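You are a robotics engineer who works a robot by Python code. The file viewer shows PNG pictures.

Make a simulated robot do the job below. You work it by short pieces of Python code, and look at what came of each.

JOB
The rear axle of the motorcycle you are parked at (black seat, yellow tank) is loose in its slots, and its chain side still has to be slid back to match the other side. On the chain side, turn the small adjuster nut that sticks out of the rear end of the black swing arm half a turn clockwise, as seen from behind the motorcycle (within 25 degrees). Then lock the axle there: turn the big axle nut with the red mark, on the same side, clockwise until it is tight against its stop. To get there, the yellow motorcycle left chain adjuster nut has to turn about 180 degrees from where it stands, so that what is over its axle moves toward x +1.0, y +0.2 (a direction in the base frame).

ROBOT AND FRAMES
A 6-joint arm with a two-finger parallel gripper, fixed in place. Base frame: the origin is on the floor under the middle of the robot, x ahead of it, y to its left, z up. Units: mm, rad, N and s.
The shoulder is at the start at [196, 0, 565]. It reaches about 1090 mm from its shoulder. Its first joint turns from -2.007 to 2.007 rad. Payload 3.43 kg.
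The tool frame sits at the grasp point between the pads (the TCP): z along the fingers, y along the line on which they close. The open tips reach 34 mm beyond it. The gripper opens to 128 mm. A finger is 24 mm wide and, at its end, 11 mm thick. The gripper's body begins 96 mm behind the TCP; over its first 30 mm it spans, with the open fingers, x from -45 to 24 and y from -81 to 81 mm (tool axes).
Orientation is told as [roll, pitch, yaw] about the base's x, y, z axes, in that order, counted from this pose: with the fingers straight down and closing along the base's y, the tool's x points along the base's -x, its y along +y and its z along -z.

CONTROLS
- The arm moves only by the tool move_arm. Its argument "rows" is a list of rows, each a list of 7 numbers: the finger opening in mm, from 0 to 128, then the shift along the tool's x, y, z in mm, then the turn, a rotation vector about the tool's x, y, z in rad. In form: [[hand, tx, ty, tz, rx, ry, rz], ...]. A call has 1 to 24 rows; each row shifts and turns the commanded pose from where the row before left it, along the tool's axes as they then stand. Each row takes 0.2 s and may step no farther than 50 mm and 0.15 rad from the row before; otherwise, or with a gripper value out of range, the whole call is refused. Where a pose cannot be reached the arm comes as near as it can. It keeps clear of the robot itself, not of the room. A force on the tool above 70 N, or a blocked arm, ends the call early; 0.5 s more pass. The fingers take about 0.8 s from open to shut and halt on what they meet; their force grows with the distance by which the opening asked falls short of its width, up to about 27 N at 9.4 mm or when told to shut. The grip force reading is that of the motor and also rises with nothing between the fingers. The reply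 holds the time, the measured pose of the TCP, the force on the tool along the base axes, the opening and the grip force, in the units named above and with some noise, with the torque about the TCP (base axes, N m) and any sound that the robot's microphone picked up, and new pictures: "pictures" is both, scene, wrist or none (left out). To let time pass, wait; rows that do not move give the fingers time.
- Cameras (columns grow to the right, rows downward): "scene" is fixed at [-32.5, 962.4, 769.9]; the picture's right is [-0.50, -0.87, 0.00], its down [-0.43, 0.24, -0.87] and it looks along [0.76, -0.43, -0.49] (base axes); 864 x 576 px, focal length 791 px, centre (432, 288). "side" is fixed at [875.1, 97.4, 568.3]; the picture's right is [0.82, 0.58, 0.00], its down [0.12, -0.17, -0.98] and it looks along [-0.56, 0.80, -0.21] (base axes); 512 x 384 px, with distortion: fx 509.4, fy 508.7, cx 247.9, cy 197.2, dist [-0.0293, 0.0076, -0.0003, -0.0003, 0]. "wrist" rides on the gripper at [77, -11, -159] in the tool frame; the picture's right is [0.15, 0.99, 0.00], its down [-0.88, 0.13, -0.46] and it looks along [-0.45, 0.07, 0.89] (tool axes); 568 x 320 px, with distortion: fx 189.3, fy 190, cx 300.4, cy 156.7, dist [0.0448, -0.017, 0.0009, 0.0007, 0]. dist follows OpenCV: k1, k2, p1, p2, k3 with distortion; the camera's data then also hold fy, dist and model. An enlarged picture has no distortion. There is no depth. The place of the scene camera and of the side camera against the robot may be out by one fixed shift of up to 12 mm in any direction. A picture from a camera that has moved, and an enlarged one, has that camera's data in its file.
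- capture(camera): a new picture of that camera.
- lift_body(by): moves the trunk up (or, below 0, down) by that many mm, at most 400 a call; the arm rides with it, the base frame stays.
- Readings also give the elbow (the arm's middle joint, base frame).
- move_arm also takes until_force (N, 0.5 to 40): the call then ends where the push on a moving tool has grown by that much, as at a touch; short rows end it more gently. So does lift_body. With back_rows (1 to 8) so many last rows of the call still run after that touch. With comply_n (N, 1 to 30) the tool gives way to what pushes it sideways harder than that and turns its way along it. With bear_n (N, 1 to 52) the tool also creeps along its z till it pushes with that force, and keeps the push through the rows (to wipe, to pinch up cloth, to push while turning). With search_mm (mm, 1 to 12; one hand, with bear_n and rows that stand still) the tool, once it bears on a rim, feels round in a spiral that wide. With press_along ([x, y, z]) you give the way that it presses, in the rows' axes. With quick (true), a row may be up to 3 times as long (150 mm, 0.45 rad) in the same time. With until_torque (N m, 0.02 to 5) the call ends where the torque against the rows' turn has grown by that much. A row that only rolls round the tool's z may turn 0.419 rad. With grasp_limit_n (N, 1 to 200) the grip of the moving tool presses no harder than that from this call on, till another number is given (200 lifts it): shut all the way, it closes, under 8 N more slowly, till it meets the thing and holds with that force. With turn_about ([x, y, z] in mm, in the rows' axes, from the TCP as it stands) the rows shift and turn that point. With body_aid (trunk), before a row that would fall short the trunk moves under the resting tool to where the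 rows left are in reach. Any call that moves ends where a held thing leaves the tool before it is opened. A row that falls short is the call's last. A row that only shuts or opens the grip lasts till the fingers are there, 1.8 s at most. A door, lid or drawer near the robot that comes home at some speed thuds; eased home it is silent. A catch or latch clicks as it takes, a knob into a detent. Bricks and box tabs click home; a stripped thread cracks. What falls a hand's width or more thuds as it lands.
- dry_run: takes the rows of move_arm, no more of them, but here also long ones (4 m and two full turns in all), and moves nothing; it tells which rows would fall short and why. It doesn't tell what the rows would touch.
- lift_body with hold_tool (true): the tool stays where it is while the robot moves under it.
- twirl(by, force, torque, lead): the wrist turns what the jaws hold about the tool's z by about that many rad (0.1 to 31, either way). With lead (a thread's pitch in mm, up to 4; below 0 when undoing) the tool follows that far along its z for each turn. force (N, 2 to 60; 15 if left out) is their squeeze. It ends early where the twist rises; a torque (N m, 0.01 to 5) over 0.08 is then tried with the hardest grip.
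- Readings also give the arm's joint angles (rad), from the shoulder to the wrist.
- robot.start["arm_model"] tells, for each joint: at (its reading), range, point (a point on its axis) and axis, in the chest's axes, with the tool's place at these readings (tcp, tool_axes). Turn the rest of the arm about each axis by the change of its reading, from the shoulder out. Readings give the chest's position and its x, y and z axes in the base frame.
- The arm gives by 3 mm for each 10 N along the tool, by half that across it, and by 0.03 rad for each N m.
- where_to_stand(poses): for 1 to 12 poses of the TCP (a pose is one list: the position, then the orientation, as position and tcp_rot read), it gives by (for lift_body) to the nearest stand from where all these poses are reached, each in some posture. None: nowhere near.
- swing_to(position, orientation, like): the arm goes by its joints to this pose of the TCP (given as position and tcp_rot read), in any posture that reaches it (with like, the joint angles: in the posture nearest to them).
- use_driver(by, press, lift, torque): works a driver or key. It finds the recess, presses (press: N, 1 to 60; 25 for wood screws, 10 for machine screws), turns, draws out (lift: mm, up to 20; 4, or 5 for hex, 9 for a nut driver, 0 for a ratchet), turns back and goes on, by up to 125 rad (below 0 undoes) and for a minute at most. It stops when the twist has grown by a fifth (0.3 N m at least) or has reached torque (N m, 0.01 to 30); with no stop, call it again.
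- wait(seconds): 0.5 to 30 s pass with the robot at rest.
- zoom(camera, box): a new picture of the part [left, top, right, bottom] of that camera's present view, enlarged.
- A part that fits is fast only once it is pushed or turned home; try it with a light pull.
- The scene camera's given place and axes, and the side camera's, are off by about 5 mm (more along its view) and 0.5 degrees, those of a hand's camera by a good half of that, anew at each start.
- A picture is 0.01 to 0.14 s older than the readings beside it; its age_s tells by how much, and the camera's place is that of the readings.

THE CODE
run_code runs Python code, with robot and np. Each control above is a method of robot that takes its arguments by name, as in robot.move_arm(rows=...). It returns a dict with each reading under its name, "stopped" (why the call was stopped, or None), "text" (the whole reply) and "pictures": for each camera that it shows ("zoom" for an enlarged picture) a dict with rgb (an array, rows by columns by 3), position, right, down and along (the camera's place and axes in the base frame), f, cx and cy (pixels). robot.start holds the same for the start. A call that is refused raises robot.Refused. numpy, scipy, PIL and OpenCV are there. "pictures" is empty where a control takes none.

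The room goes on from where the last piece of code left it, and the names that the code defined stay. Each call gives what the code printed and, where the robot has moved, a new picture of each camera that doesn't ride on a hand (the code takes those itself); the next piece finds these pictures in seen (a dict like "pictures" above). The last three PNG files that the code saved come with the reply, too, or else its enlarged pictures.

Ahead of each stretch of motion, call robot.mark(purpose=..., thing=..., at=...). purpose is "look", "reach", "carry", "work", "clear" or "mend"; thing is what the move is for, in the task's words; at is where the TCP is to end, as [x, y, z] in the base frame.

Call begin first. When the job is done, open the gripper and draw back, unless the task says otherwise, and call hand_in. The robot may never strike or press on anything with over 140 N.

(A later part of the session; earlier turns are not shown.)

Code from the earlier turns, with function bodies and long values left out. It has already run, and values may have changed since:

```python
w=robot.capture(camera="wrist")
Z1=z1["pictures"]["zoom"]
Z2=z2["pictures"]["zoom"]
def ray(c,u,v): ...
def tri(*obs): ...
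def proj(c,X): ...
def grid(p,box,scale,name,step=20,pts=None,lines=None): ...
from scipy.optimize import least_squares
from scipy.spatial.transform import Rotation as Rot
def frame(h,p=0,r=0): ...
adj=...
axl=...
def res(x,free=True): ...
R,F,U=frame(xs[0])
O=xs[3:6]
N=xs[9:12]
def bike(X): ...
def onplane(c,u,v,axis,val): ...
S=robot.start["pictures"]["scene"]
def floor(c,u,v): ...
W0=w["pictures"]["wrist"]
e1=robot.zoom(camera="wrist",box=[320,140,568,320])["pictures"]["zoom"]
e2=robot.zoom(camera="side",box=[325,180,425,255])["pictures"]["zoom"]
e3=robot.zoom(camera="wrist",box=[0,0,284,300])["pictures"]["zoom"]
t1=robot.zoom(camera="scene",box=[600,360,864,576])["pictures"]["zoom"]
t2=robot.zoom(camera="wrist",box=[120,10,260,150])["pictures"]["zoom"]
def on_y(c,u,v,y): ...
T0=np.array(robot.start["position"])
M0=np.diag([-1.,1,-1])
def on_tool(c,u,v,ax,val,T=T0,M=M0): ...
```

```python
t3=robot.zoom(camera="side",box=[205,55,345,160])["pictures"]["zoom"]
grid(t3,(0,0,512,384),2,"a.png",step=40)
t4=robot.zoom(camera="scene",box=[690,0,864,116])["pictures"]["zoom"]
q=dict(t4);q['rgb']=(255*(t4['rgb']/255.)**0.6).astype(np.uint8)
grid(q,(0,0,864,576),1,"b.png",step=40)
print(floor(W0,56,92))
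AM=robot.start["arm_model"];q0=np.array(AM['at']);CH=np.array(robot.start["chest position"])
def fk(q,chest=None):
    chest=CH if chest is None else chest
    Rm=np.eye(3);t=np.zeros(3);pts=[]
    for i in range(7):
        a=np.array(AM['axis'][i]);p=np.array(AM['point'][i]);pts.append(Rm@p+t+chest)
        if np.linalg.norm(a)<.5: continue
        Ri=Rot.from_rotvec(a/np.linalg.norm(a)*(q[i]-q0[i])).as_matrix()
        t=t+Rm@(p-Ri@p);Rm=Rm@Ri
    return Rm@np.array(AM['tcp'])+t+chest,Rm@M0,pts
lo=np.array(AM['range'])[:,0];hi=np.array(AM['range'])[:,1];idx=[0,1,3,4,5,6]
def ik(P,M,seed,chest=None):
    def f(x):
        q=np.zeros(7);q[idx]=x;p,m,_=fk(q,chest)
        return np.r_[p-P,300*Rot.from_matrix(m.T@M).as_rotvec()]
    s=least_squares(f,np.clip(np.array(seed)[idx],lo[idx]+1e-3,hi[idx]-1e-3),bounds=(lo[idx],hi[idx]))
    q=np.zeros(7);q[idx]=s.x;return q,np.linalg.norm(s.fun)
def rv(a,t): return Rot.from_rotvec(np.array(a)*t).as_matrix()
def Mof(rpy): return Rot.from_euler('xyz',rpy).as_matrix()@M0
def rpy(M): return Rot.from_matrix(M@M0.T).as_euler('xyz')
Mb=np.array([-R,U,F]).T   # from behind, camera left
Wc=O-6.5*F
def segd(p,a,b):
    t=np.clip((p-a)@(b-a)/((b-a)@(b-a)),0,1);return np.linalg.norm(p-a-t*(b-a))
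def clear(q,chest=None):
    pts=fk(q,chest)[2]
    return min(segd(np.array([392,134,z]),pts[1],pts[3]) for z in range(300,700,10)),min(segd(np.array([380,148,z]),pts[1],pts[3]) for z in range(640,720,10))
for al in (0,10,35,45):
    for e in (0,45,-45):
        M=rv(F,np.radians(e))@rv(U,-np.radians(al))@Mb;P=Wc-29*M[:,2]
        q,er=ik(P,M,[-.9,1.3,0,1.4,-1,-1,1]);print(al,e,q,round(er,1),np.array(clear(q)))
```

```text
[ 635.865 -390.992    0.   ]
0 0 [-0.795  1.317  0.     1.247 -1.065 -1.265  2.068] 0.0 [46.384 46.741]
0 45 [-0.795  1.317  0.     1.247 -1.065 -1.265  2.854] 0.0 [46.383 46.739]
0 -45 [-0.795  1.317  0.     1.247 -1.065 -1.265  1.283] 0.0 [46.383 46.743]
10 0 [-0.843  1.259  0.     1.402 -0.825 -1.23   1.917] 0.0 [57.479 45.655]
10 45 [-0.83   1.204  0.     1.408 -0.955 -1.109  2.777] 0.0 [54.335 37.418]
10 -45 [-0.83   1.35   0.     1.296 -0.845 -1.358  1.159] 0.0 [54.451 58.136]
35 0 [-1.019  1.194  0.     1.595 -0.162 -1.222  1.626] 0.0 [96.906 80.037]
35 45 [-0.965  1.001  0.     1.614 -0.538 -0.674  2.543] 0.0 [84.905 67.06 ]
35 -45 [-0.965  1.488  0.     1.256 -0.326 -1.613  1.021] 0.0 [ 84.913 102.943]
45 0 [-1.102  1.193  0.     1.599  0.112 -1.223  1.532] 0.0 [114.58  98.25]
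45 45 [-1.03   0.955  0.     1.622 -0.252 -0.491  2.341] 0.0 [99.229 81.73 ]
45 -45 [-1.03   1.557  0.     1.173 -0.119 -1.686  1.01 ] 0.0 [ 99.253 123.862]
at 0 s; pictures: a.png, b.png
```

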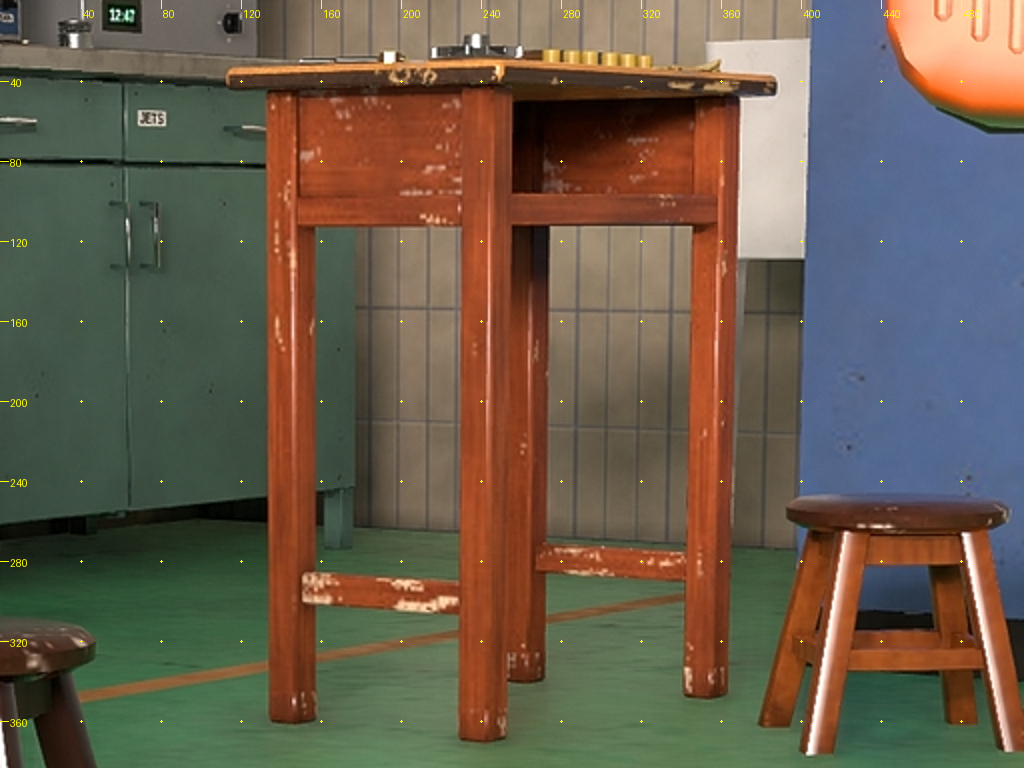

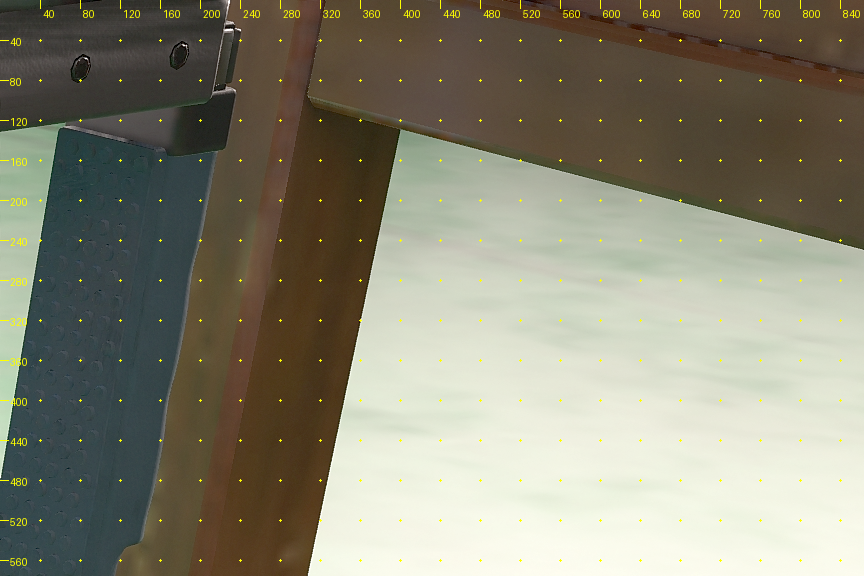

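```python
k1=robot.zoom(camera="scene",box=[170,290,314,386])["pictures"]["zoom"]
q=dict(k1);q['rgb']=(255*(k1['rgb']/255.)**0.6).astype(np.uint8)
grid(q,(0,0,864,576),1.4,"a.png",step=40)
k2=robot.zoom(camera="side",box=[350,250,436,314])["pictures"]["zoom"]
grid(k2,(0,0,512,384),2,"b.png",step=40)
for Rp in (25,30,35,40,45): print(Rp,onplane(Z1,562,100,0,Rp),onplane(Z1,560,150,0,Rp),onplane(Z1,543,100,0,Rp))
for Fp in (-20,-10,0,10): print(Fp,onplane(Z2,375,250,1,Fp),onplane(Z2,372,297,1,Fp))
print("wing",[onplane(Z2,*uv,1,-12.5) for uv in [(240,196),(234,316),(223,250),(228,250),(248,255)]],onplane(Z2,260,250,1,-2))
print("wing side",[onplane(Z1,*uv,0,-4) for uv in [(639,136),(683,116),(698,262),(653,286)]])
```

```text
25 [25.    -3.883  9.065] [25.    -2.369 -0.653] [25.    -0.287 10.691]
30 [30.    -6.576  5.326] [30.    -5.049 -4.472] [30.    -2.951  6.964]
35 [35.    -9.269  1.586] [35.    -7.73  -8.291] [35.    -5.615  3.237]
40 [ 40.    -11.962  -2.154] [ 40.   -10.41 -12.11] [40.    -8.278 -0.489]
45 [ 45.    -14.654  -5.894] [ 45.    -13.091 -15.929] [ 45.    -10.942  -4.216]
-20 [ 33.85  -20.      7.765] [ 33.835 -20.     -3.978]
-10 [ 32.648 -10.      4.006] [ 32.633 -10.     -7.908]
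0 [31.445 -0.     0.246] [ 31.43    0.    -11.837]
10 [30.243 10.    -3.513] [ 30.228  10.    -15.767]
wing [array([  0.728, -12.5  ,  13.803]), array([  0.788, -12.5  , -16.98 ]), array([ -2.658, -12.5  ,  -0.503]), array([ -1.463, -12.5  ,  -0.321]), array([  3.362, -12.5  ,  -0.862])] [ 4.478 -2.    -3.165]
wing side [array([-4.   , -1.667, 17.466]), array([ -4.   , -10.352,  17.539]), array([ -4.   , -10.322, -12.577]), array([ -4.   ,  -1.203, -13.163])]
at 0 s; pictures: a.png, b.png
```

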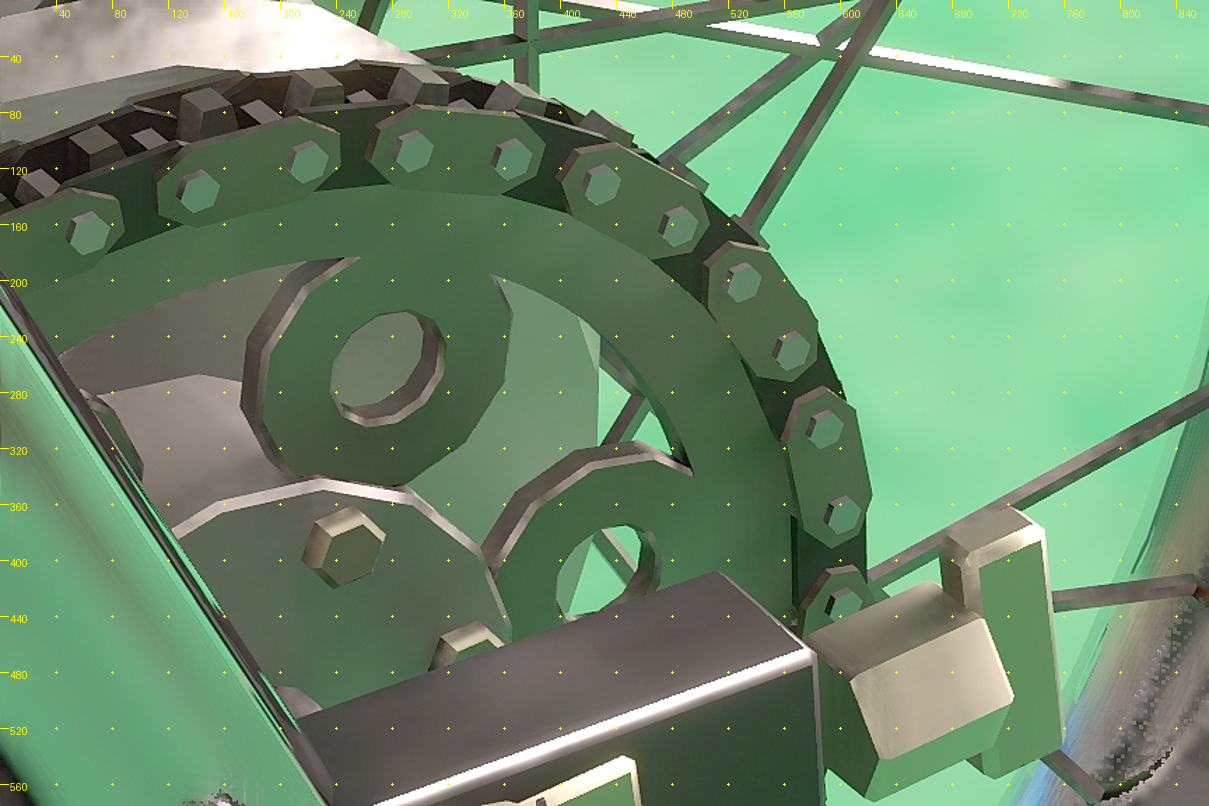

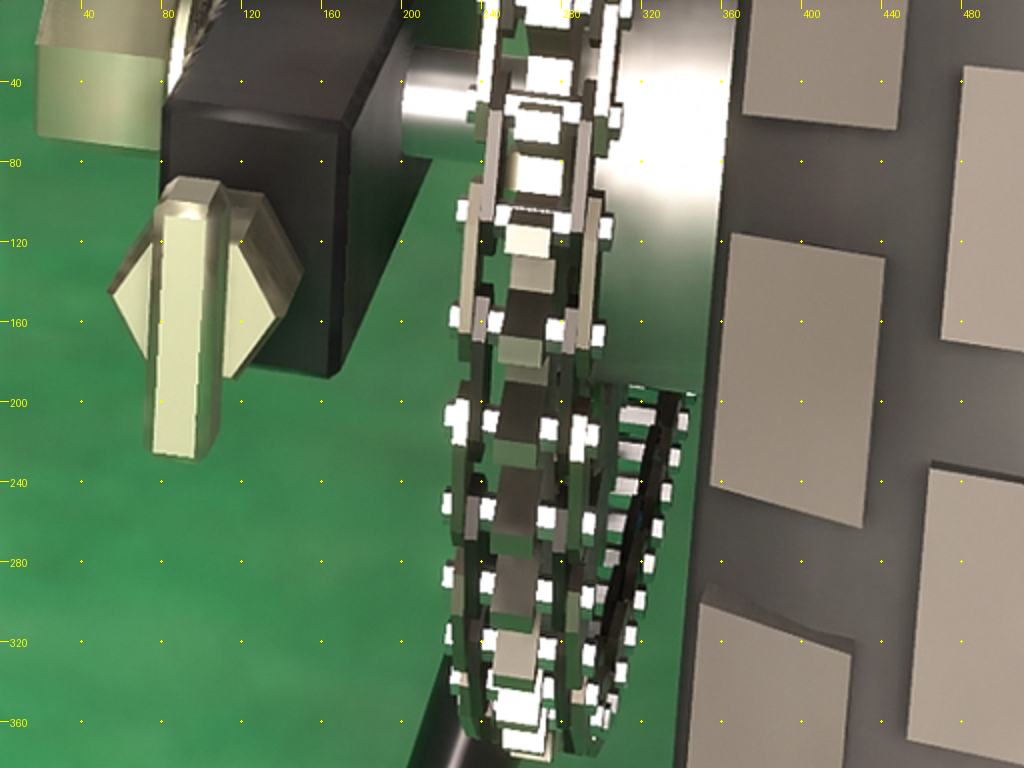

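```python
AL=np.radians(84)
def Madj(e,flip):
    M=rv(F,np.radians(e))@rv(U,-AL)@Mb
    return M@rv([0,0,1],np.pi) if flip else M
def Padj(e,d,flip,Oc,fo=-13.5):
    M=Madj(e,flip);return Oc+fo*F+(d-34)*M[:,2],M
def clear(q,chest=None):
    pts=fk(q,chest)[2]
    return round(min(segd(np.array([392,134,z]),pts[1],pts[3]) for z in range(300,730,10))),round(min(min(segd(np.array([368,182,z]),pts[1],pts[3]),segd(np.array([368,182,z]),pts[4],pts[5])) for z in range(725,790,10)))
qs=np.array(robot.start["joint angles"])
for flip,seed in ((0,[-1.3,1.4,0,1.2,-2,1.2,-1]),(0,[-1.3,1.4,0,1.2,1,-1.2,1]),(1,[-1.3,1.4,0,1.2,-2,1.2,1]),(1,[-1.3,1.4,0,1.2,1,-1.2,-2])):
    P,M=Padj(0,-25,flip,O);q,er=ik(P,M,seed);print(flip,P,q,er)
    for e,d in ((0,7),(50,7),(-40,7),(-40,16),(50,16)):
        q2,er=ik(*Padj(e,d,flip,O),q);print("   ",e,d,q2,round(er,1),clear(q2),fk(q2)[2][5])
Mn=np.array([-F,-U,R]).T;print(np.linalg.det(Mn))
for seed in ([-1.3,1.4,0,1.2,-2,1.2,1],[-1.3,1.4,0,1.2,1,-1.2,-2]):
    print(ik(N-21*R,Mn,seed))
```

```text
0 [558.934 734.841 301.427] [-1.383  1.297  0.     1.3   -2.011  1.318 -2.059] 3.9778048948164386e-13
    0 7 [-1.342  1.323  0.     1.231 -2.037  1.28  -2.089] 0.0 (161, 178) [350.779 666.78  301.426]
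    50 7 [-1.22   1.027  0.     1.229 -0.99   0.619 -2.985] 0.0 (138, 109) [447.347 687.497 513.225]
    -40 7 [-1.26   1.925  0.     0.399 -2.484  1.665 -2.277] 0.0 (146, 265) [414.023 680.349 123.71 ]
    -40 16 [-1.253  1.924  0.     0.384 -2.49   1.649 -2.282] 0.0 (144, 265) [420.529 682.708 129.464]
    50 16 [-1.214  1.047  0.     1.208 -0.988  0.616 -2.991] 0.0 (137, 110) [452.775 689.624 506.368]
0 [558.934 734.841 301.427] [-1.384  1.297  0.     1.3    1.131 -1.318  1.082] 1.421389512485593e-13
    0 7 [-1.343  1.323  0.     1.231  1.104 -1.28   1.053] 0.0 (161, 178) [350.783 666.766 301.427]
    50 7 [-1.22   1.027  0.     1.229  2.152 -0.619  0.157] 0.0 (138, 109) [447.342 687.487 513.217]
    -40 7 [-1.26   1.925  0.     0.399  0.658 -1.665  0.865] 0.0 (146, 265) [414.028 680.336 123.71 ]
    -40 16 [-1.253  1.924  0.     0.384  0.652 -1.649  0.859] 0.0 (144, 265) [420.534 682.695 129.463]
    50 16 [-1.214  1.047  0.     1.208  2.153 -0.616  0.15 ] 0.0 (137, 110) [452.77  689.614 506.361]
1 [558.934 734.841 301.427] [-1.383  1.297  0.     1.3   -2.011  1.318  1.083] 5.555406495158833e-13
    0 7 [-1.342  1.323  0.     1.231 -2.037  1.28   1.053] 0.0 (161, 178) [350.783 666.766 301.426]
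    50 7 [-1.22   1.027  0.     1.229 -0.99   0.619  0.157] 0.0 (138, 109) [447.351 687.484 513.224]
    -40 7 [-1.26   1.925  0.     0.399 -2.484  1.665  0.865] 0.0 (146, 265) [414.027 680.336 123.711]
    -40 16 [-1.253  1.924  0.     0.384 -2.49   1.649  0.859] 0.0 (144, 265) [420.533 682.694 129.465]
    50 16 [-1.214  1.047  0.     1.208 -0.989  0.616  0.15 ] 0.0 (137, 110) [452.779 689.611 506.367]
1 [558.934 734.841 301.427] [-1.383  1.297  0.     1.3    1.131 -1.318 -2.059] 5.813597816538951e-13
    0 7 [-1.343  1.323  0.     1.231  1.104 -1.279 -2.089] 0.0 (161, 178) [350.788 666.753 301.427]
    50 7 [-1.22   1.027  0.     1.229  2.152 -0.619 -2.985] 0.0 (138, 109) [447.346 687.473 513.216]
    -40 7 [-1.26   1.925  0.     0.4    0.658 -1.665 -2.277] 0.0 (146, 265) [414.032 680.323 123.711]
    -40 16 [-1.253  1.924  0.     0.385  0.652 -1.649 -2.282] 0.0 (144, 265) [420.538 682.681 129.464]
    50 16 [-1.214  1.047  0.     1.208  2.153 -0.616 -2.992] 0.0 (137, 110) [452.774 689.6   506.36 ]
1.0000000000000007
(array([-1.438,  1.569,  0.   ,  0.644, -1.782,  1.297,  0.671]), np.float64(2.582254853284059e-13))
(array([-1.438,  1.569,  0.   ,  0.644,  1.36 , -1.297, -2.471]), np.float64(7.275582116802658e-13))
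at 0 s; pictures: none, as the robot has not moved
```

```python
AL=np.radians(81)
def torows(poses,hands,P,M):
    rows=[]
    if np.isscalar(hands):hands=[hands]*len(poses)
    for (p,m),h in zip(poses,hands):
        rows.append([float(h),*map(float,M.T@(p-P)),*map(float,Rot.from_matrix(M.T@m).as_rotvec())]);P,M=p,m
    return rows
def ease(n,k=3):
    v=np.array([min(1,(i+.7)/k,(n-i-.3)/k) for i in range(n)]);return np.cumsum(v)/v.sum()
Pp,Mp=Padj(0,-28,0,O,-9);qp,_=ik(Pp,Mp,[-1.3,1.4,0,1.2,-2,1.2,-2])
for e,d in ((0,7),(47,7),(-43,7),(-43,16),(47,16)):
    q2,er=ik(*Padj(e,d,0,O,-14.5),qp);print("   ",e,d,q2,round(er,1),clear(q2),fk(q2)[2][5])
Ps=np.array(robot.start["position"]);Ms=Mof(robot.start["tcp_rot"])
dr=Rot.from_matrix(Ms.T@Mp).as_rotvec()
poses=[];q=qs
for s_ in ease(18):
    p=Ps+(Pp-Ps)*s_+np.array([-75,25,10])*np.sin(np.pi*s_);m=Ms@Rot.from_rotvec(dr*s_).as_matrix();poses.append((p,m))
    q,er=ik(p,m,q);print(round(s_,2),p.round(),q,clear(q),bike(p+34*m[:,2]).round())
rows=torows(poses,np.linspace(128,48,19)[1:],Ps,Ms)
print(np.max([np.linalg.norm(r[1:4]) for r in rows]),np.max([np.linalg.norm(r[4:]) for r in rows]))
print(robot.dry_run(rows=rows)["text"])
seq=[poses[5],poses[11],poses[-1]]+[Padj(e,d,0,O,-14.5) for e,d in ((0,7),(24,7),(47,7),(24,7),(0,7),(-22,7),(-43,7),(-43,16),(-22,16),(0,16),(24,16),(47,16),(24,7),(0,7))]
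print(robot.dry_run(rows=torows(seq,48,Ps,Ms))["text"])
```

```text
0 7 [-1.33   1.301  0.     1.288 -2.106  1.266 -2.039] 0.0 (159, 173) [355.873 652.091 301.426]
    47 7 [-1.22   1.004  0.     1.309 -1.18   0.554 -2.805] 0.0 (138, 106) [441.25  670.409 502.244]
    -43 7 [-1.236  1.924  0.     0.43  -2.571  1.686 -2.26 ] 0.0 (141, 264) [427.995 667.566 114.165]
    -43 16 [-1.229  1.921  0.     0.417 -2.577  1.67  -2.264] 0.0 (140, 263) [434.057 670.307 120.227]
    47 16 [-1.214  1.024  0.     1.286 -1.177  0.551 -2.814] 0.0 (137, 107) [446.882 673.057 495.743]
0.02 [482. 446. 533.] [-1.     0.243  0.     1.863 -0.001  1.011  1.014] (180, 148) [-194. -286.  198.]
0.05 [476. 459. 526.] [-1.026  0.237  0.     1.893 -0.009  0.926  1.078] (182, 146) [-195. -270.  190.]
0.11 [467. 481. 514.] [-1.07   0.234  0.     1.938 -0.038  0.79   1.197] (184, 144) [-197. -245.  179.]
0.18 [458. 505. 500.] [-1.121  0.241  0.     1.982 -0.111  0.64   1.364] (185, 144) [-198. -217.  166.]
0.24 [450. 528. 487.] [-1.173  0.26   0.     2.02  -0.254  0.498  1.601] (185, 147) [-198. -191.  154.]
0.31 [445. 551. 473.] [-1.223  0.293  0.     2.047 -0.527  0.381  1.964] (183, 153) [-195. -167.  142.]
0.37 [442. 572. 458.] [-1.27   0.34   0.     2.063 -0.976  0.323  2.501] (180, 156) [-191. -144.  129.]
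0.44 [442. 593. 444.] [-1.31   0.4    0.     2.055 -1.394  0.354  3.002] (176, 148) [-183. -122.  117.]
0.5 [445. 613. 429.] [-1.331  0.465  0.     1.968 -1.344  0.417  3.002] (172, 141) [-174. -103.  104.]
0.56 [452. 631. 413.] [-1.344  0.535  0.     1.873 -1.306  0.476  3.002] (168, 134) [-161.  -86.   91.]
0.63 [461. 649. 398.] [-1.35   0.613  0.     1.768 -1.275  0.535  3.002] (165, 130) [-146.  -71.   78.]
0.69 [473. 666. 381.] [-1.352  0.7    0.     1.651 -1.253  0.598  3.002] (163, 129) [-129.  -58.   65.]
0.76 [488. 681. 365.] [-1.353  0.8    0.     1.512 -1.237  0.671  3.002] (162, 129) [-110.  -46.   52.]
0.82 [504. 697. 348.] [-1.355  0.928  0.     1.332 -1.229  0.768  3.002] (163, 132) [-89. -36.  38.]
0.89 [523. 711. 331.] [-1.444  1.779  0.     0.035 -1.393  1.294  3.002] (178, 259) [-66. -27.  24.]
0.95 [540. 724. 315.] [-1.421  1.788  0.     0.035 -1.419  1.27   3.002] (174, 259) [-46. -20.  11.]
0.98 [552. 732. 305.] [-1.407  1.793  0.     0.035 -1.433  1.256  3.002] (172, 258) [-33. -15.   3.]
1.0 [556. 735. 301.] [-1.402  1.795  0.     0.035 -1.439  1.25   3.002] (171, 258) [-28. -13.   0.]
29.041372008827665 0.12317749448549152
would fall short: row 9, 10, 11, 12, 13, 14, 15, 16, 17, 18 (row 9: joint 6 at its end (1 is at the shoulder); short by 25.0 mm and 0.14 rad; another posture of the arm reaches the last pose; with body_aid the robot looks for a place from which the rows are in reach)
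would fall short: row 2, 3, 4, 5, 6, 7, 8, 9, 10, 11, 12, 13, 14, 15, 16, 17 (row 2: joint 6 at its end (1 is at the shoulder); short by 100.0 mm and 0.489 rad; another posture of the arm reaches the last pose; with body_aid the robot looks for a place from which the rows are in reach)
at 0 s; pictures: scene, side
```

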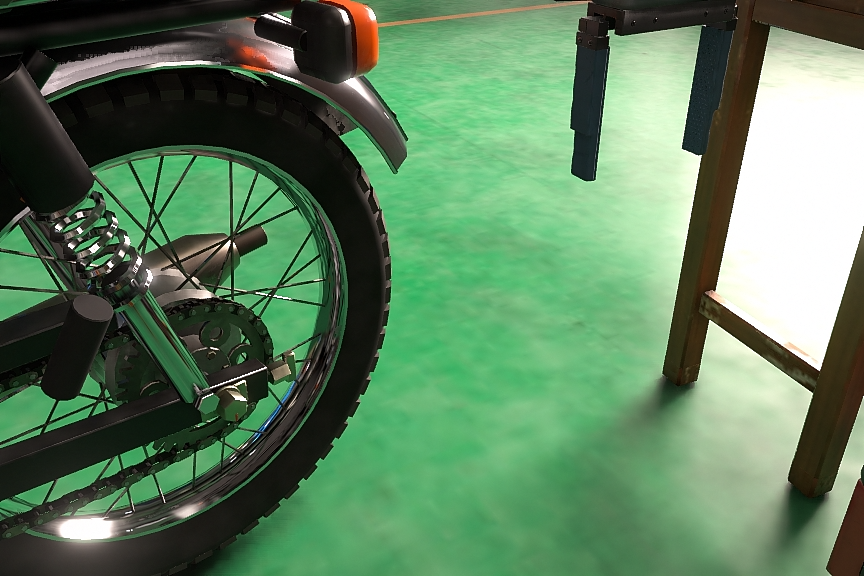

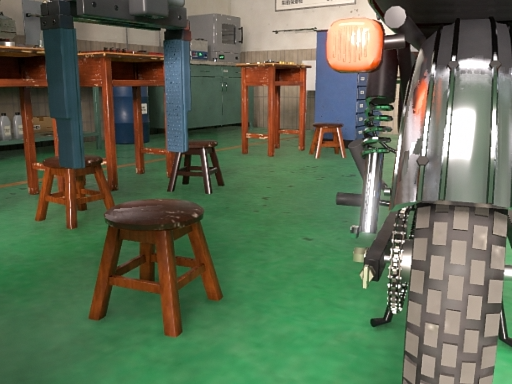

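```python
opts={}
for nm,flip,seed in (("A",0,[-1.3,1.4,0,1.2,-2,1.2,-2]),("X",0,[-1.3,1.4,0,1.2,1,-1.2,1]),("B",1,[-1.3,1.4,0,1.2,-2,1.2,1]),("Y",1,[-1.3,1.4,0,1.2,1,-1.2,-2])):
    P,M=Padj(0,-45,flip,O,-9);q,er=ik(P,M,seed);opts[nm]=(P,M,q)
    L=0;A=0;pp,mp=Ps,Ms;tips=[];cl=[]
    for s_ in np.linspace(0,1,21):
        qq=qs+(q-qs)*s_;p,m,_=fk(qq);L+=np.linalg.norm(p-pp);A+=Rot.from_matrix(mp.T@m).magnitude();pp,mp=p,m
        tips.append(np.r_[bike(p+34*m[:,2]),max(bike(p+34*m[:,2]+sg*78*m[:,1])[0] for sg in (1,-1))].round());cl.append(min(clear(qq)))
    print(nm,q,round(L),round(A,2),min(cl));print(np.array(tips)[::2].T)
```

```text
A [-1.4    1.266  0.     1.382 -2.056  1.325 -2.003] 473 4.81 87
[[-193. -165. -133. -100.  -67.  -38.  -15.   -2.   -1.  -15.  -44.]
 [-292. -305. -312. -311. -298. -274. -238. -191. -136.  -76.  -16.]
 [ 202.  170.  145.  125.  110.   97.   84.   70.   52.   29.    0.]
 [-176. -147.  -87.  -35.    2.   21.   25.   17.    1.   -9.  -44.]]
X [-1.4    1.266  0.     1.382  1.086 -1.325  1.139] 521 2.02 87
[[-193. -169. -145. -122.  -97.  -74.  -52.  -36.  -27.  -30.  -44.]
 [-292. -202. -120.  -50.    6.   44.   64.   66.   52.   23.  -16.]
 [ 202.  170.  145.  125.  107.   90.   72.   53.   34.   16.    0.]
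 [-176. -150. -123.  -96.  -69.  -44.  -24.  -11.   -9.  -19.  -44.]]
B [-1.4    1.266  0.     1.382 -2.056  1.325  1.139] 473 2.37 87
[[-193. -165. -133. -100.  -67.  -38.  -15.   -2.   -1.  -15.  -44.]
 [-292. -305. -312. -311. -298. -274. -238. -191. -136.  -76.  -16.]
 [ 202.  170.  145.  125.  110.   97.   84.   70.   52.   29.   -0.]
 [-176. -158. -131.  -91.  -52.  -20.    3.   15.   12.   -8.  -44.]]
Y [-1.4    1.266  0.     1.382  1.086 -1.325 -2.003] 521 3.14 87
[[-193. -169. -145. -122.  -97.  -74.  -52.  -36.  -27.  -30.  -44.]
 [-292. -202. -120.  -50.    6.   44.   64.   66.   52.   23.  -16.]
 [ 202.  170.  145.  125.  107.   90.   72.   53.   34.   16.   -0.]
 [-176. -163. -120.  -79.  -42.  -12.    8.   15.    8.  -12.  -44.]]
at 0 s; pictures: none, as the robot has not moved
```

```python
Pp,Mp=Padj(0,-25,1,O,-9)
dr=Rot.from_matrix(Ms.T@Mp).as_rotvec()
poses=[];q=qs
for s_ in ease(18):
    p=Ps+(Pp-Ps)*s_+np.array([-25,10,0])*np.sin(np.pi*s_);m=Ms@Rot.from_rotvec(dr*s_).as_matrix();poses.append((p,m))
    q,er=ik(p,m,q);print(round(s_,2),p.round(),q,clear(q),bike(p+34*m[:,2]).round(),fk(q)[2][5].round())
rows=torows(poses,np.linspace(128,46,19)[1:],Ps,Ms)
print(np.max([np.linalg.norm(r[1:4]) for r in rows]),np.max([np.linalg.norm(r[4:]) for r in rows]))
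print(robot.dry_run(rows=rows)["text"])
seq=[poses[5],poses[11],poses[-1]]+[Padj(e,d,1,O,-14.5) for e,d in ((0,7),(24,7),(48,7),(24,7),(0,7),(-22,7),(-42,7),(-42,16),(-22,16),(0,16),(24,16),(48,16),(24,7),(0,7))]
print(robot.dry_run(rows=torows(seq,48,Ps,Ms))["text"])
```

```text
0.02 [485. 445. 533.] [-1.008  0.259  0.     1.842 -0.031  1.041  1.   ] (177, 151) [-192. -288.  197.] [479. 449. 784.]
0.05 [484. 457. 524.] [-1.05   0.291  0.     1.823 -0.108  1.035  1.028] (173, 154) [-188. -278.  189.] [465. 469. 774.]
0.11 [484. 476. 510.] [-1.114  0.345  0.     1.791 -0.23   1.03   1.071] (168, 143) [-181. -262.  176.] [442. 500. 756.]
0.18 [485. 497. 495.] [-1.179  0.408  0.     1.756 -0.365  1.034  1.114] (163, 133) [-173. -243.  161.] [416. 532. 734.]
0.24 [485. 518. 480.] [-1.237  0.474  0.     1.721 -0.498  1.045  1.151] (161, 126) [-165. -225.  147.] [390. 560. 708.]
0.31 [487. 539. 465.] [-1.287  0.542  0.     1.686 -0.629  1.061  1.18 ] (160, 124) [-156. -206.  134.] [366. 585. 680.]
0.37 [489. 559. 449.] [-1.331  0.612  0.     1.652 -0.758  1.08   1.203] (162, 126) [-146. -188.  121.] [344. 606. 649.]
0.44 [493. 579. 434.] [-1.367  0.682  0.     1.62  -0.885  1.102  1.218] (165, 132) [-135. -169.  108.] [325. 624. 615.]
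0.5 [497. 598. 419.] [-1.396  0.753  0.     1.588 -1.013  1.125  1.227] (170, 138) [-124. -151.   96.] [309. 637. 580.]
0.56 [502. 617. 404.] [-1.417  0.824  0.     1.558 -1.141  1.149  1.231] (173, 142) [-112. -133.   83.] [296. 648. 544.]
0.63 [509. 636. 388.] [-1.431  0.895  0.     1.529 -1.272  1.173  1.23 ] (175, 147) [-100. -115.   71.] [288. 654. 506.]
0.69 [516. 654. 373.] [-1.438  0.965  0.     1.501 -1.404  1.198  1.224] (177, 152) [-87. -97.  59.] [284. 658. 469.]
0.76 [524. 672. 358.] [-1.437  1.034  0.     1.472 -1.54   1.222  1.214] (176, 157) [-74. -79.  46.] [284. 659. 431.]
0.82 [533. 690. 343.] [-1.429  1.102  0.     1.442 -1.68   1.246  1.198] (175, 163) [-60. -61.  34.] [289. 657. 394.]
0.89 [542. 707. 327.] [-1.414  1.169  0.     1.409 -1.823  1.269  1.176] (173, 168) [-47. -43.  22.] [299. 654. 358.]
0.95 [551. 723. 314.] [-1.395  1.229  0.     1.375 -1.955  1.288  1.149] (170, 173) [-35. -27.  10.] [311. 650. 328.]
0.98 [557. 732. 305.] [-1.38   1.266  0.     1.351 -2.039  1.298  1.13 ] (167, 176) [-28. -17.   3.] [321. 647. 309.]
1.0 [559. 736. 301.] [-1.374  1.282  0.     1.341 -2.074  1.301  1.121] (166, 177) [-25. -13.   0.] [325. 646. 301.]
26.01892129094466 0.15052158740366225
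every row is in reach
every row is in reach
at 0 s; pictures: scene, side
```

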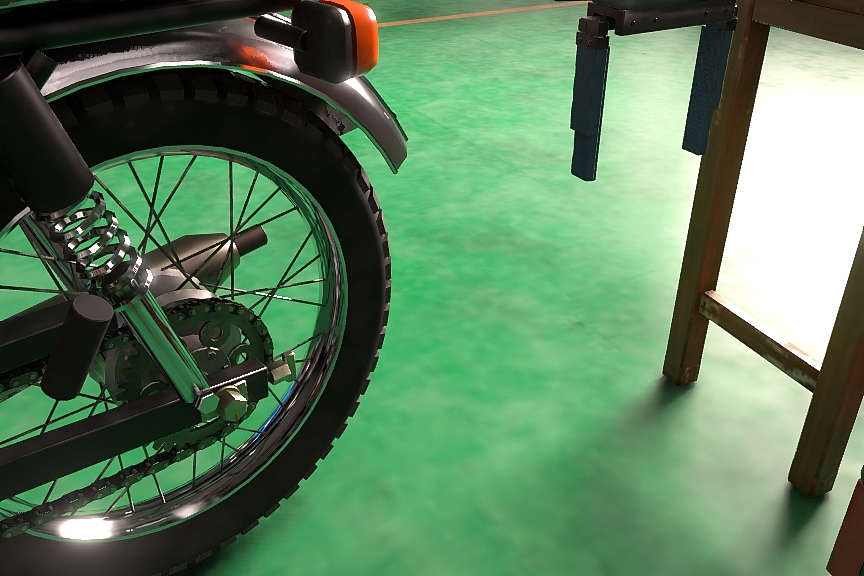

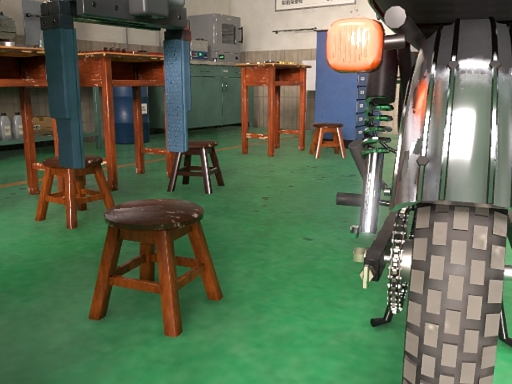

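```python
LOG=[]
def rep(r):
    LOG.append(r)
    print({k:r[k] for k in ("stopped","clock","position","tcp_rot","wrist_force","ft_torque","width","grip_force","joint angles","chest position")})
    extra=[l for l in r["text"].split("\n") if not any(l.startswith(k) for k in ("clock","position","tcp_rot","wrist_force","ft_torque","width","grip_force","joint","elbow","trunk","chest"))]
    if extra: print(extra)
CP,CM=Ps,Ms
def go(poses,hands,**kw):
    global CP,CM
    r=robot.move_arm(rows=torows(poses,hands,CP,CM),**kw)
    if r["stopped"]: CP,CM=np.array(r["position"]),Mof(r["tcp_rot"])
    else: CP,CM=poses[-1]
    rep(r);return r
poses=[(Ps+(Pp-Ps)*s_+np.array([-25,10,0])*np.sin(np.pi*s_),Ms@Rot.from_rotvec(dr*s_).as_matrix()) for s_ in ease(19)]
robot.mark(purpose="reach",thing="left chain adjuster nut",at=Pp.round(1).tolist())
r=go(poses,np.linspace(128,46,20)[1:])
print(Pp,rpy(Mp))
def fingerlines(r):
    P=np.array(r["position"]);M=Mof(r["tcp_rot"]);w_=r["width"]/2;L=[]
    for sg in (1,-1):
        c=[P+M@[x,sg*y,34] for x,y in ((-12,w_),(12,w_),(12,w_+11),(-12,w_+11))]
        for i in range(4): L+=[(c[i],c[(i+1)%4]),(c[i],c[i]-30*M[:,2])]
    return L
def look(r,sb=[215,325,359,421],db=[318,238,404,302],wb=None,over=True):
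    out=[robot.zoom(camera="scene",box=sb)["pictures"]["zoom"],robot.zoom(camera="side",box=db)["pictures"]["zoom"],robot.zoom(camera="wrist",box=wb or [230,95,372,175])["pictures"]["zoom"]]
    for n,p in zip("abc",out):
        h_,w_=p["rgb"].shape[:2];q=dict(p);q['rgb']=(255*(p['rgb']/255.)**0.7).astype(np.uint8)
        grid(q,(0,0,w_,h_),1.25 if n=='a' else 2,n+".png",step=40,lines=[(proj(p,a),proj(p,b)) for a,b in fingerlines(r)] if over else None)
    return out
V1=look(r);r1=r
```

```text
{'stopped': None, 'clock': 4.2, 'position': [560.5, 736.2, 302.2], 'tcp_rot': [-1.573, 0.001, 1.935], 'wrist_force': [-0.1, 0.0, -0.3], 'ft_torque': [-0.04, 0.01, 0.01], 'width': 46.3, 'grip_force': 0.1, 'joint angles': [-1.374, 1.283, 0.0, 1.335, -2.072, 1.302, 1.115], 'chest position': [196.0, 0.3, 565.0]}
[559.027 736.331 301.427] [-1.571  0.     1.939]
at 4 s; pictures: scene, side, a.png, b.png, c.png
```

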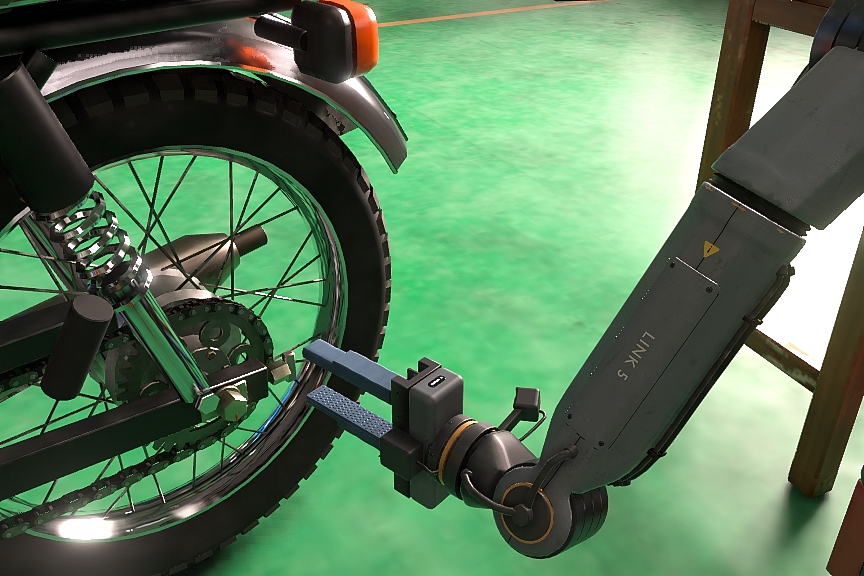

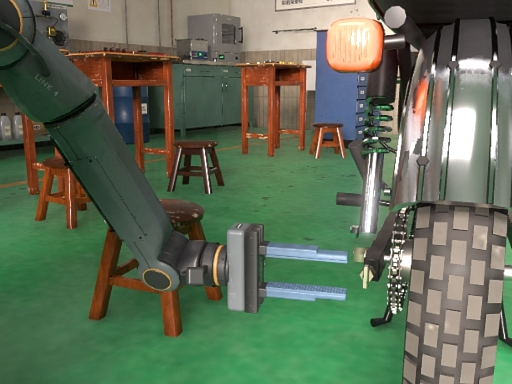

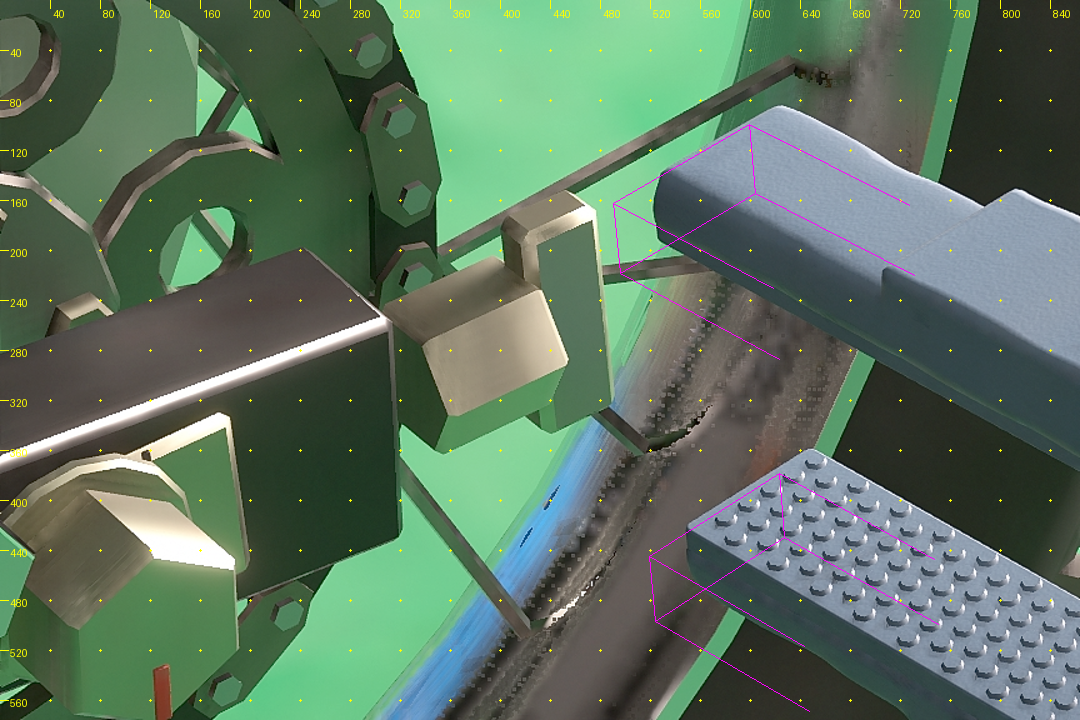

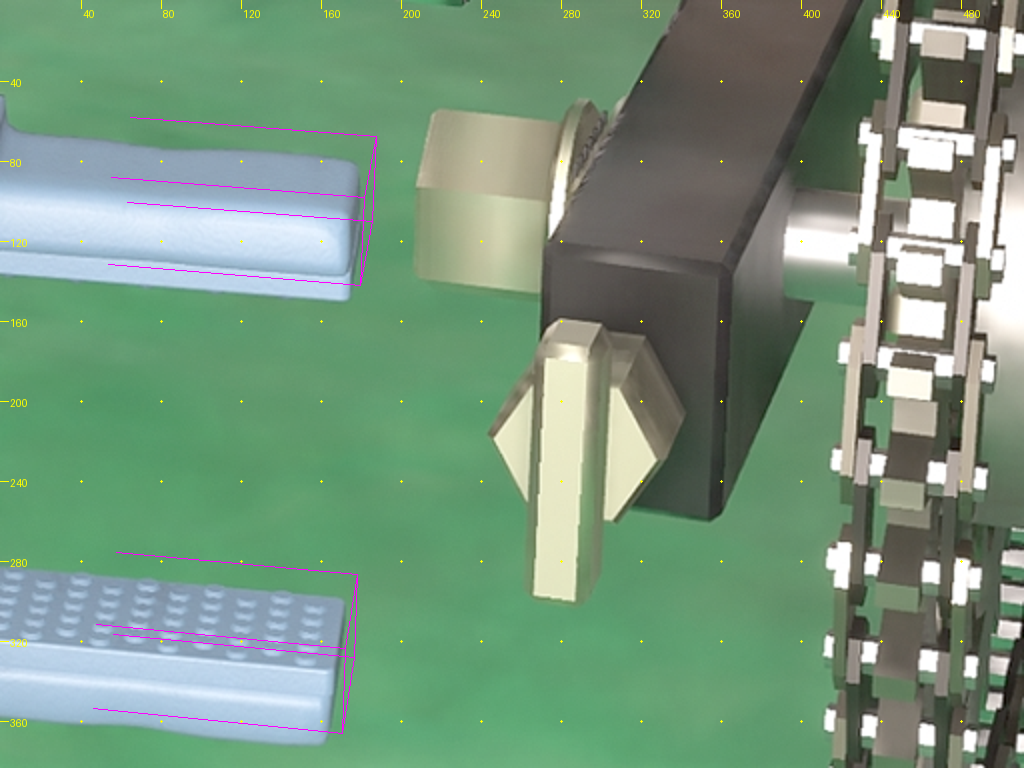

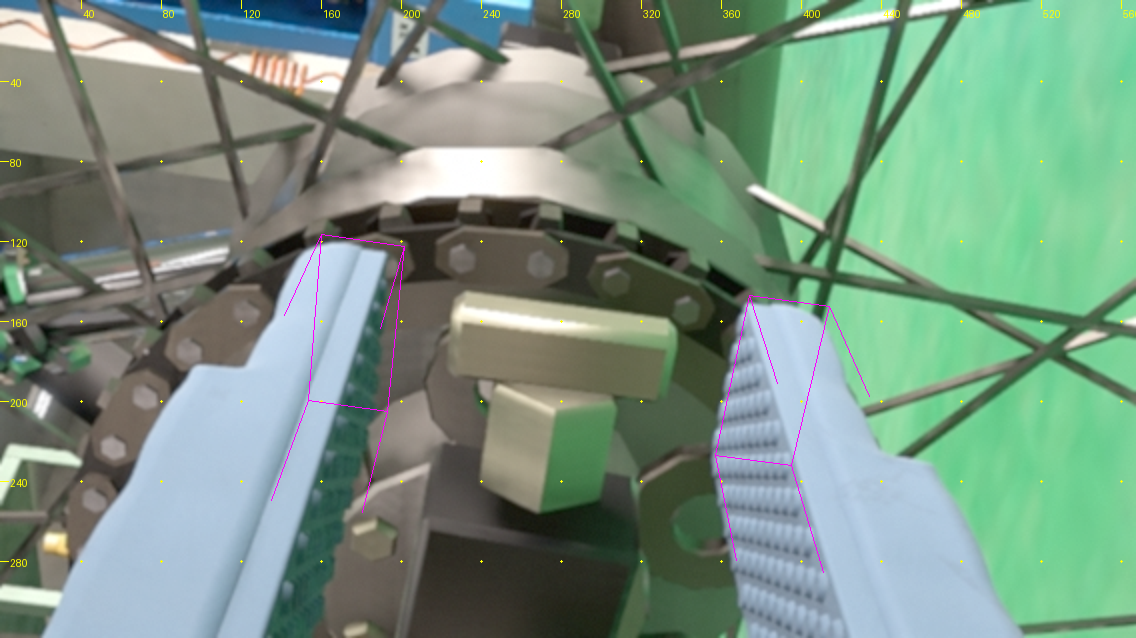

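```python
def fpt(r,x,sg,hw=11.5,ex=0.5):
    return np.array(r["position"])+Mof(r["tcp_rot"])@[x*hw,sg*(r["width"]/2+ex),34]
print(Mof(r1["tcp_rot"]))
# tool +x = rear, tool +y = down
fo_=[(0,V1[0],-1,-1,526,193),(0,V1[0],-1,1,549,421),(0,V1[0],1,1,648,358),(1,V1[1],1,-1,174,149),(1,V1[1],-1,1,172,299),(1,V1[1],1,1,168,336),(2,V1[2],1,-1,193,125),(2,V1[2],1,1,370,151),(2,V1[2],-1,1,355,225)]
adj2=[(0 if c is Z1 else 1,c,a,k,u,v) for c,a,k,u,v in adj]+[(2,V1[2],*t) for t in [(180,0,275,203),(120,0,247,191),(240,0,306,198),(180,1,269,256),(120,1,240,240),(240,1,301,248)]]
axl2=[(0 if c is Z1 else 1,c,a,k,u,v) for c,a,k,u,v in axl]
def res2(x):
    R,F,U=frame(x[0]);O=x[1:4];Rh,Lh,a0=x[4:7];N=x[7:10];Rn,Ln,b0=x[10:13];hw,ex=x[13:15];s=x[15:24].reshape(3,3)
    out=[]
    for i,c,a,k,u,v in adj2:
        a=np.radians(a)+a0;out+=list(proj(c,O+Rh*(np.cos(a)*R+np.sin(a)*U)+k*Lh*F+s[i])-[u,v])
    for i,c,a,k,u,v in axl2:
        a=np.radians(a)+b0;out+=list(proj(c,N+Rn*(np.cos(a)*F+np.sin(a)*U)+k*Ln*R+s[i])-[u,v])
    for i,c,xx,sg,u,v in fo_: out+=list(proj(c,fpt(r1,xx,sg,hw,ex)+s[i])-[u,v])
    return np.r_[out,s.ravel()*0.2]
s=least_squares(res2,np.r_[.21,O,10.5,18,0,N,13,17,.09,11.5,.5,np.zeros(9)]);print(s.x,np.sqrt(np.mean(s.fun**2)));print(s.fun[-27:-9])
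X2=s.x;O_old=O.copy();O2=s.x[1:4];N2=s.x[7:10];SH=s.x[15:].reshape(3,3);print(bike(O2),bike(N2))
```

```text
[[ 0.356  0.002  0.934]
 [-0.934 -0.     0.356]
 [ 0.001 -1.     0.002]]
[  0.213 612.481 770.648 300.552  10.545  18.173   0.006 565.114 835.877 305.677  12.943  16.715   0.091  11.356   0.303  -0.501  -4.872   3.457
  -1.707   0.275  -3.197  -2.615  -1.928   1.434] 1.1769062256527825
[ 0.138 -2.463 -0.632 -0.126 -1.449  0.282 -0.524  1.906 -0.123  0.099 -2.155 -1.816  1.276 -0.209  1.534 -1.118  0.152  1.62 ]
[ 1.191  4.109 -0.875] [-31.438  77.824   4.251]
at 4 s; pictures: none, as the robot has not moved
```

```python
O=O2.copy();N=N2.copy()
CP=CP+np.array([0.9,0.2,0.8])
Pg,Mg=Padj(0,7,1,O,-9)
robot.mark(purpose="reach",thing="left chain adjuster nut",at=Pg.round(1).tolist())
P0=CP.copy()
r=go([(P0+(Pg-P0)*s_,Mg) for s_ in (0.25,0.55,0.82,1.0)]+[(Pg,Mg)],[46,46,46,46,0])
print(Pg)
def shifted(c,i):
    c=dict(c);c['position']=np.array(c['position'])-SH[i];return c
def look(r,sb=[215,325,359,421],db=[325,238,411,302],wb=None,over=False):
    out=[robot.zoom(camera="scene",box=sb)["pictures"]["zoom"],robot.zoom(camera="side",box=db)["pictures"]["zoom"],robot.zoom(camera="wrist",box=wb or [230,95,372,175])["pictures"]["zoom"]]
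    out=[shifted(c,i) for i,c in enumerate(out)]
    for n,p in zip("abc",out):
        h_,w_=p["rgb"].shape[:2];q=dict(p);q['rgb']=(255*(p['rgb']/255.)**0.7).astype(np.uint8)
        grid(q,(0,0,w_,h_),1.25 if n=='a' else 2,n+".png",step=40,lines=[(proj(p,a),proj(p,b)) for a,b in fingerlines(r)] if over else None)
    return out
V2=look(r)
```

```text
{'stopped': None, 'clock': 6.9, 'position': [588.6, 751.5, 301.0], 'tcp_rot': [-1.569, 0.001, 1.935], 'wrist_force': [-0.6, -0.4, -0.4], 'ft_torque': [0.02, 0.06, 0.01], 'width': 33.9, 'grip_force': 27.4, 'joint angles': [-1.335, 1.318, 0.0, 1.244, -2.089, 1.255, 1.077], 'chest position': [196.1, 0.4, 564.9]}
[589.181 752.123 300.552]
at 7 s; pictures: scene, side, a.png, b.png, c.png
```

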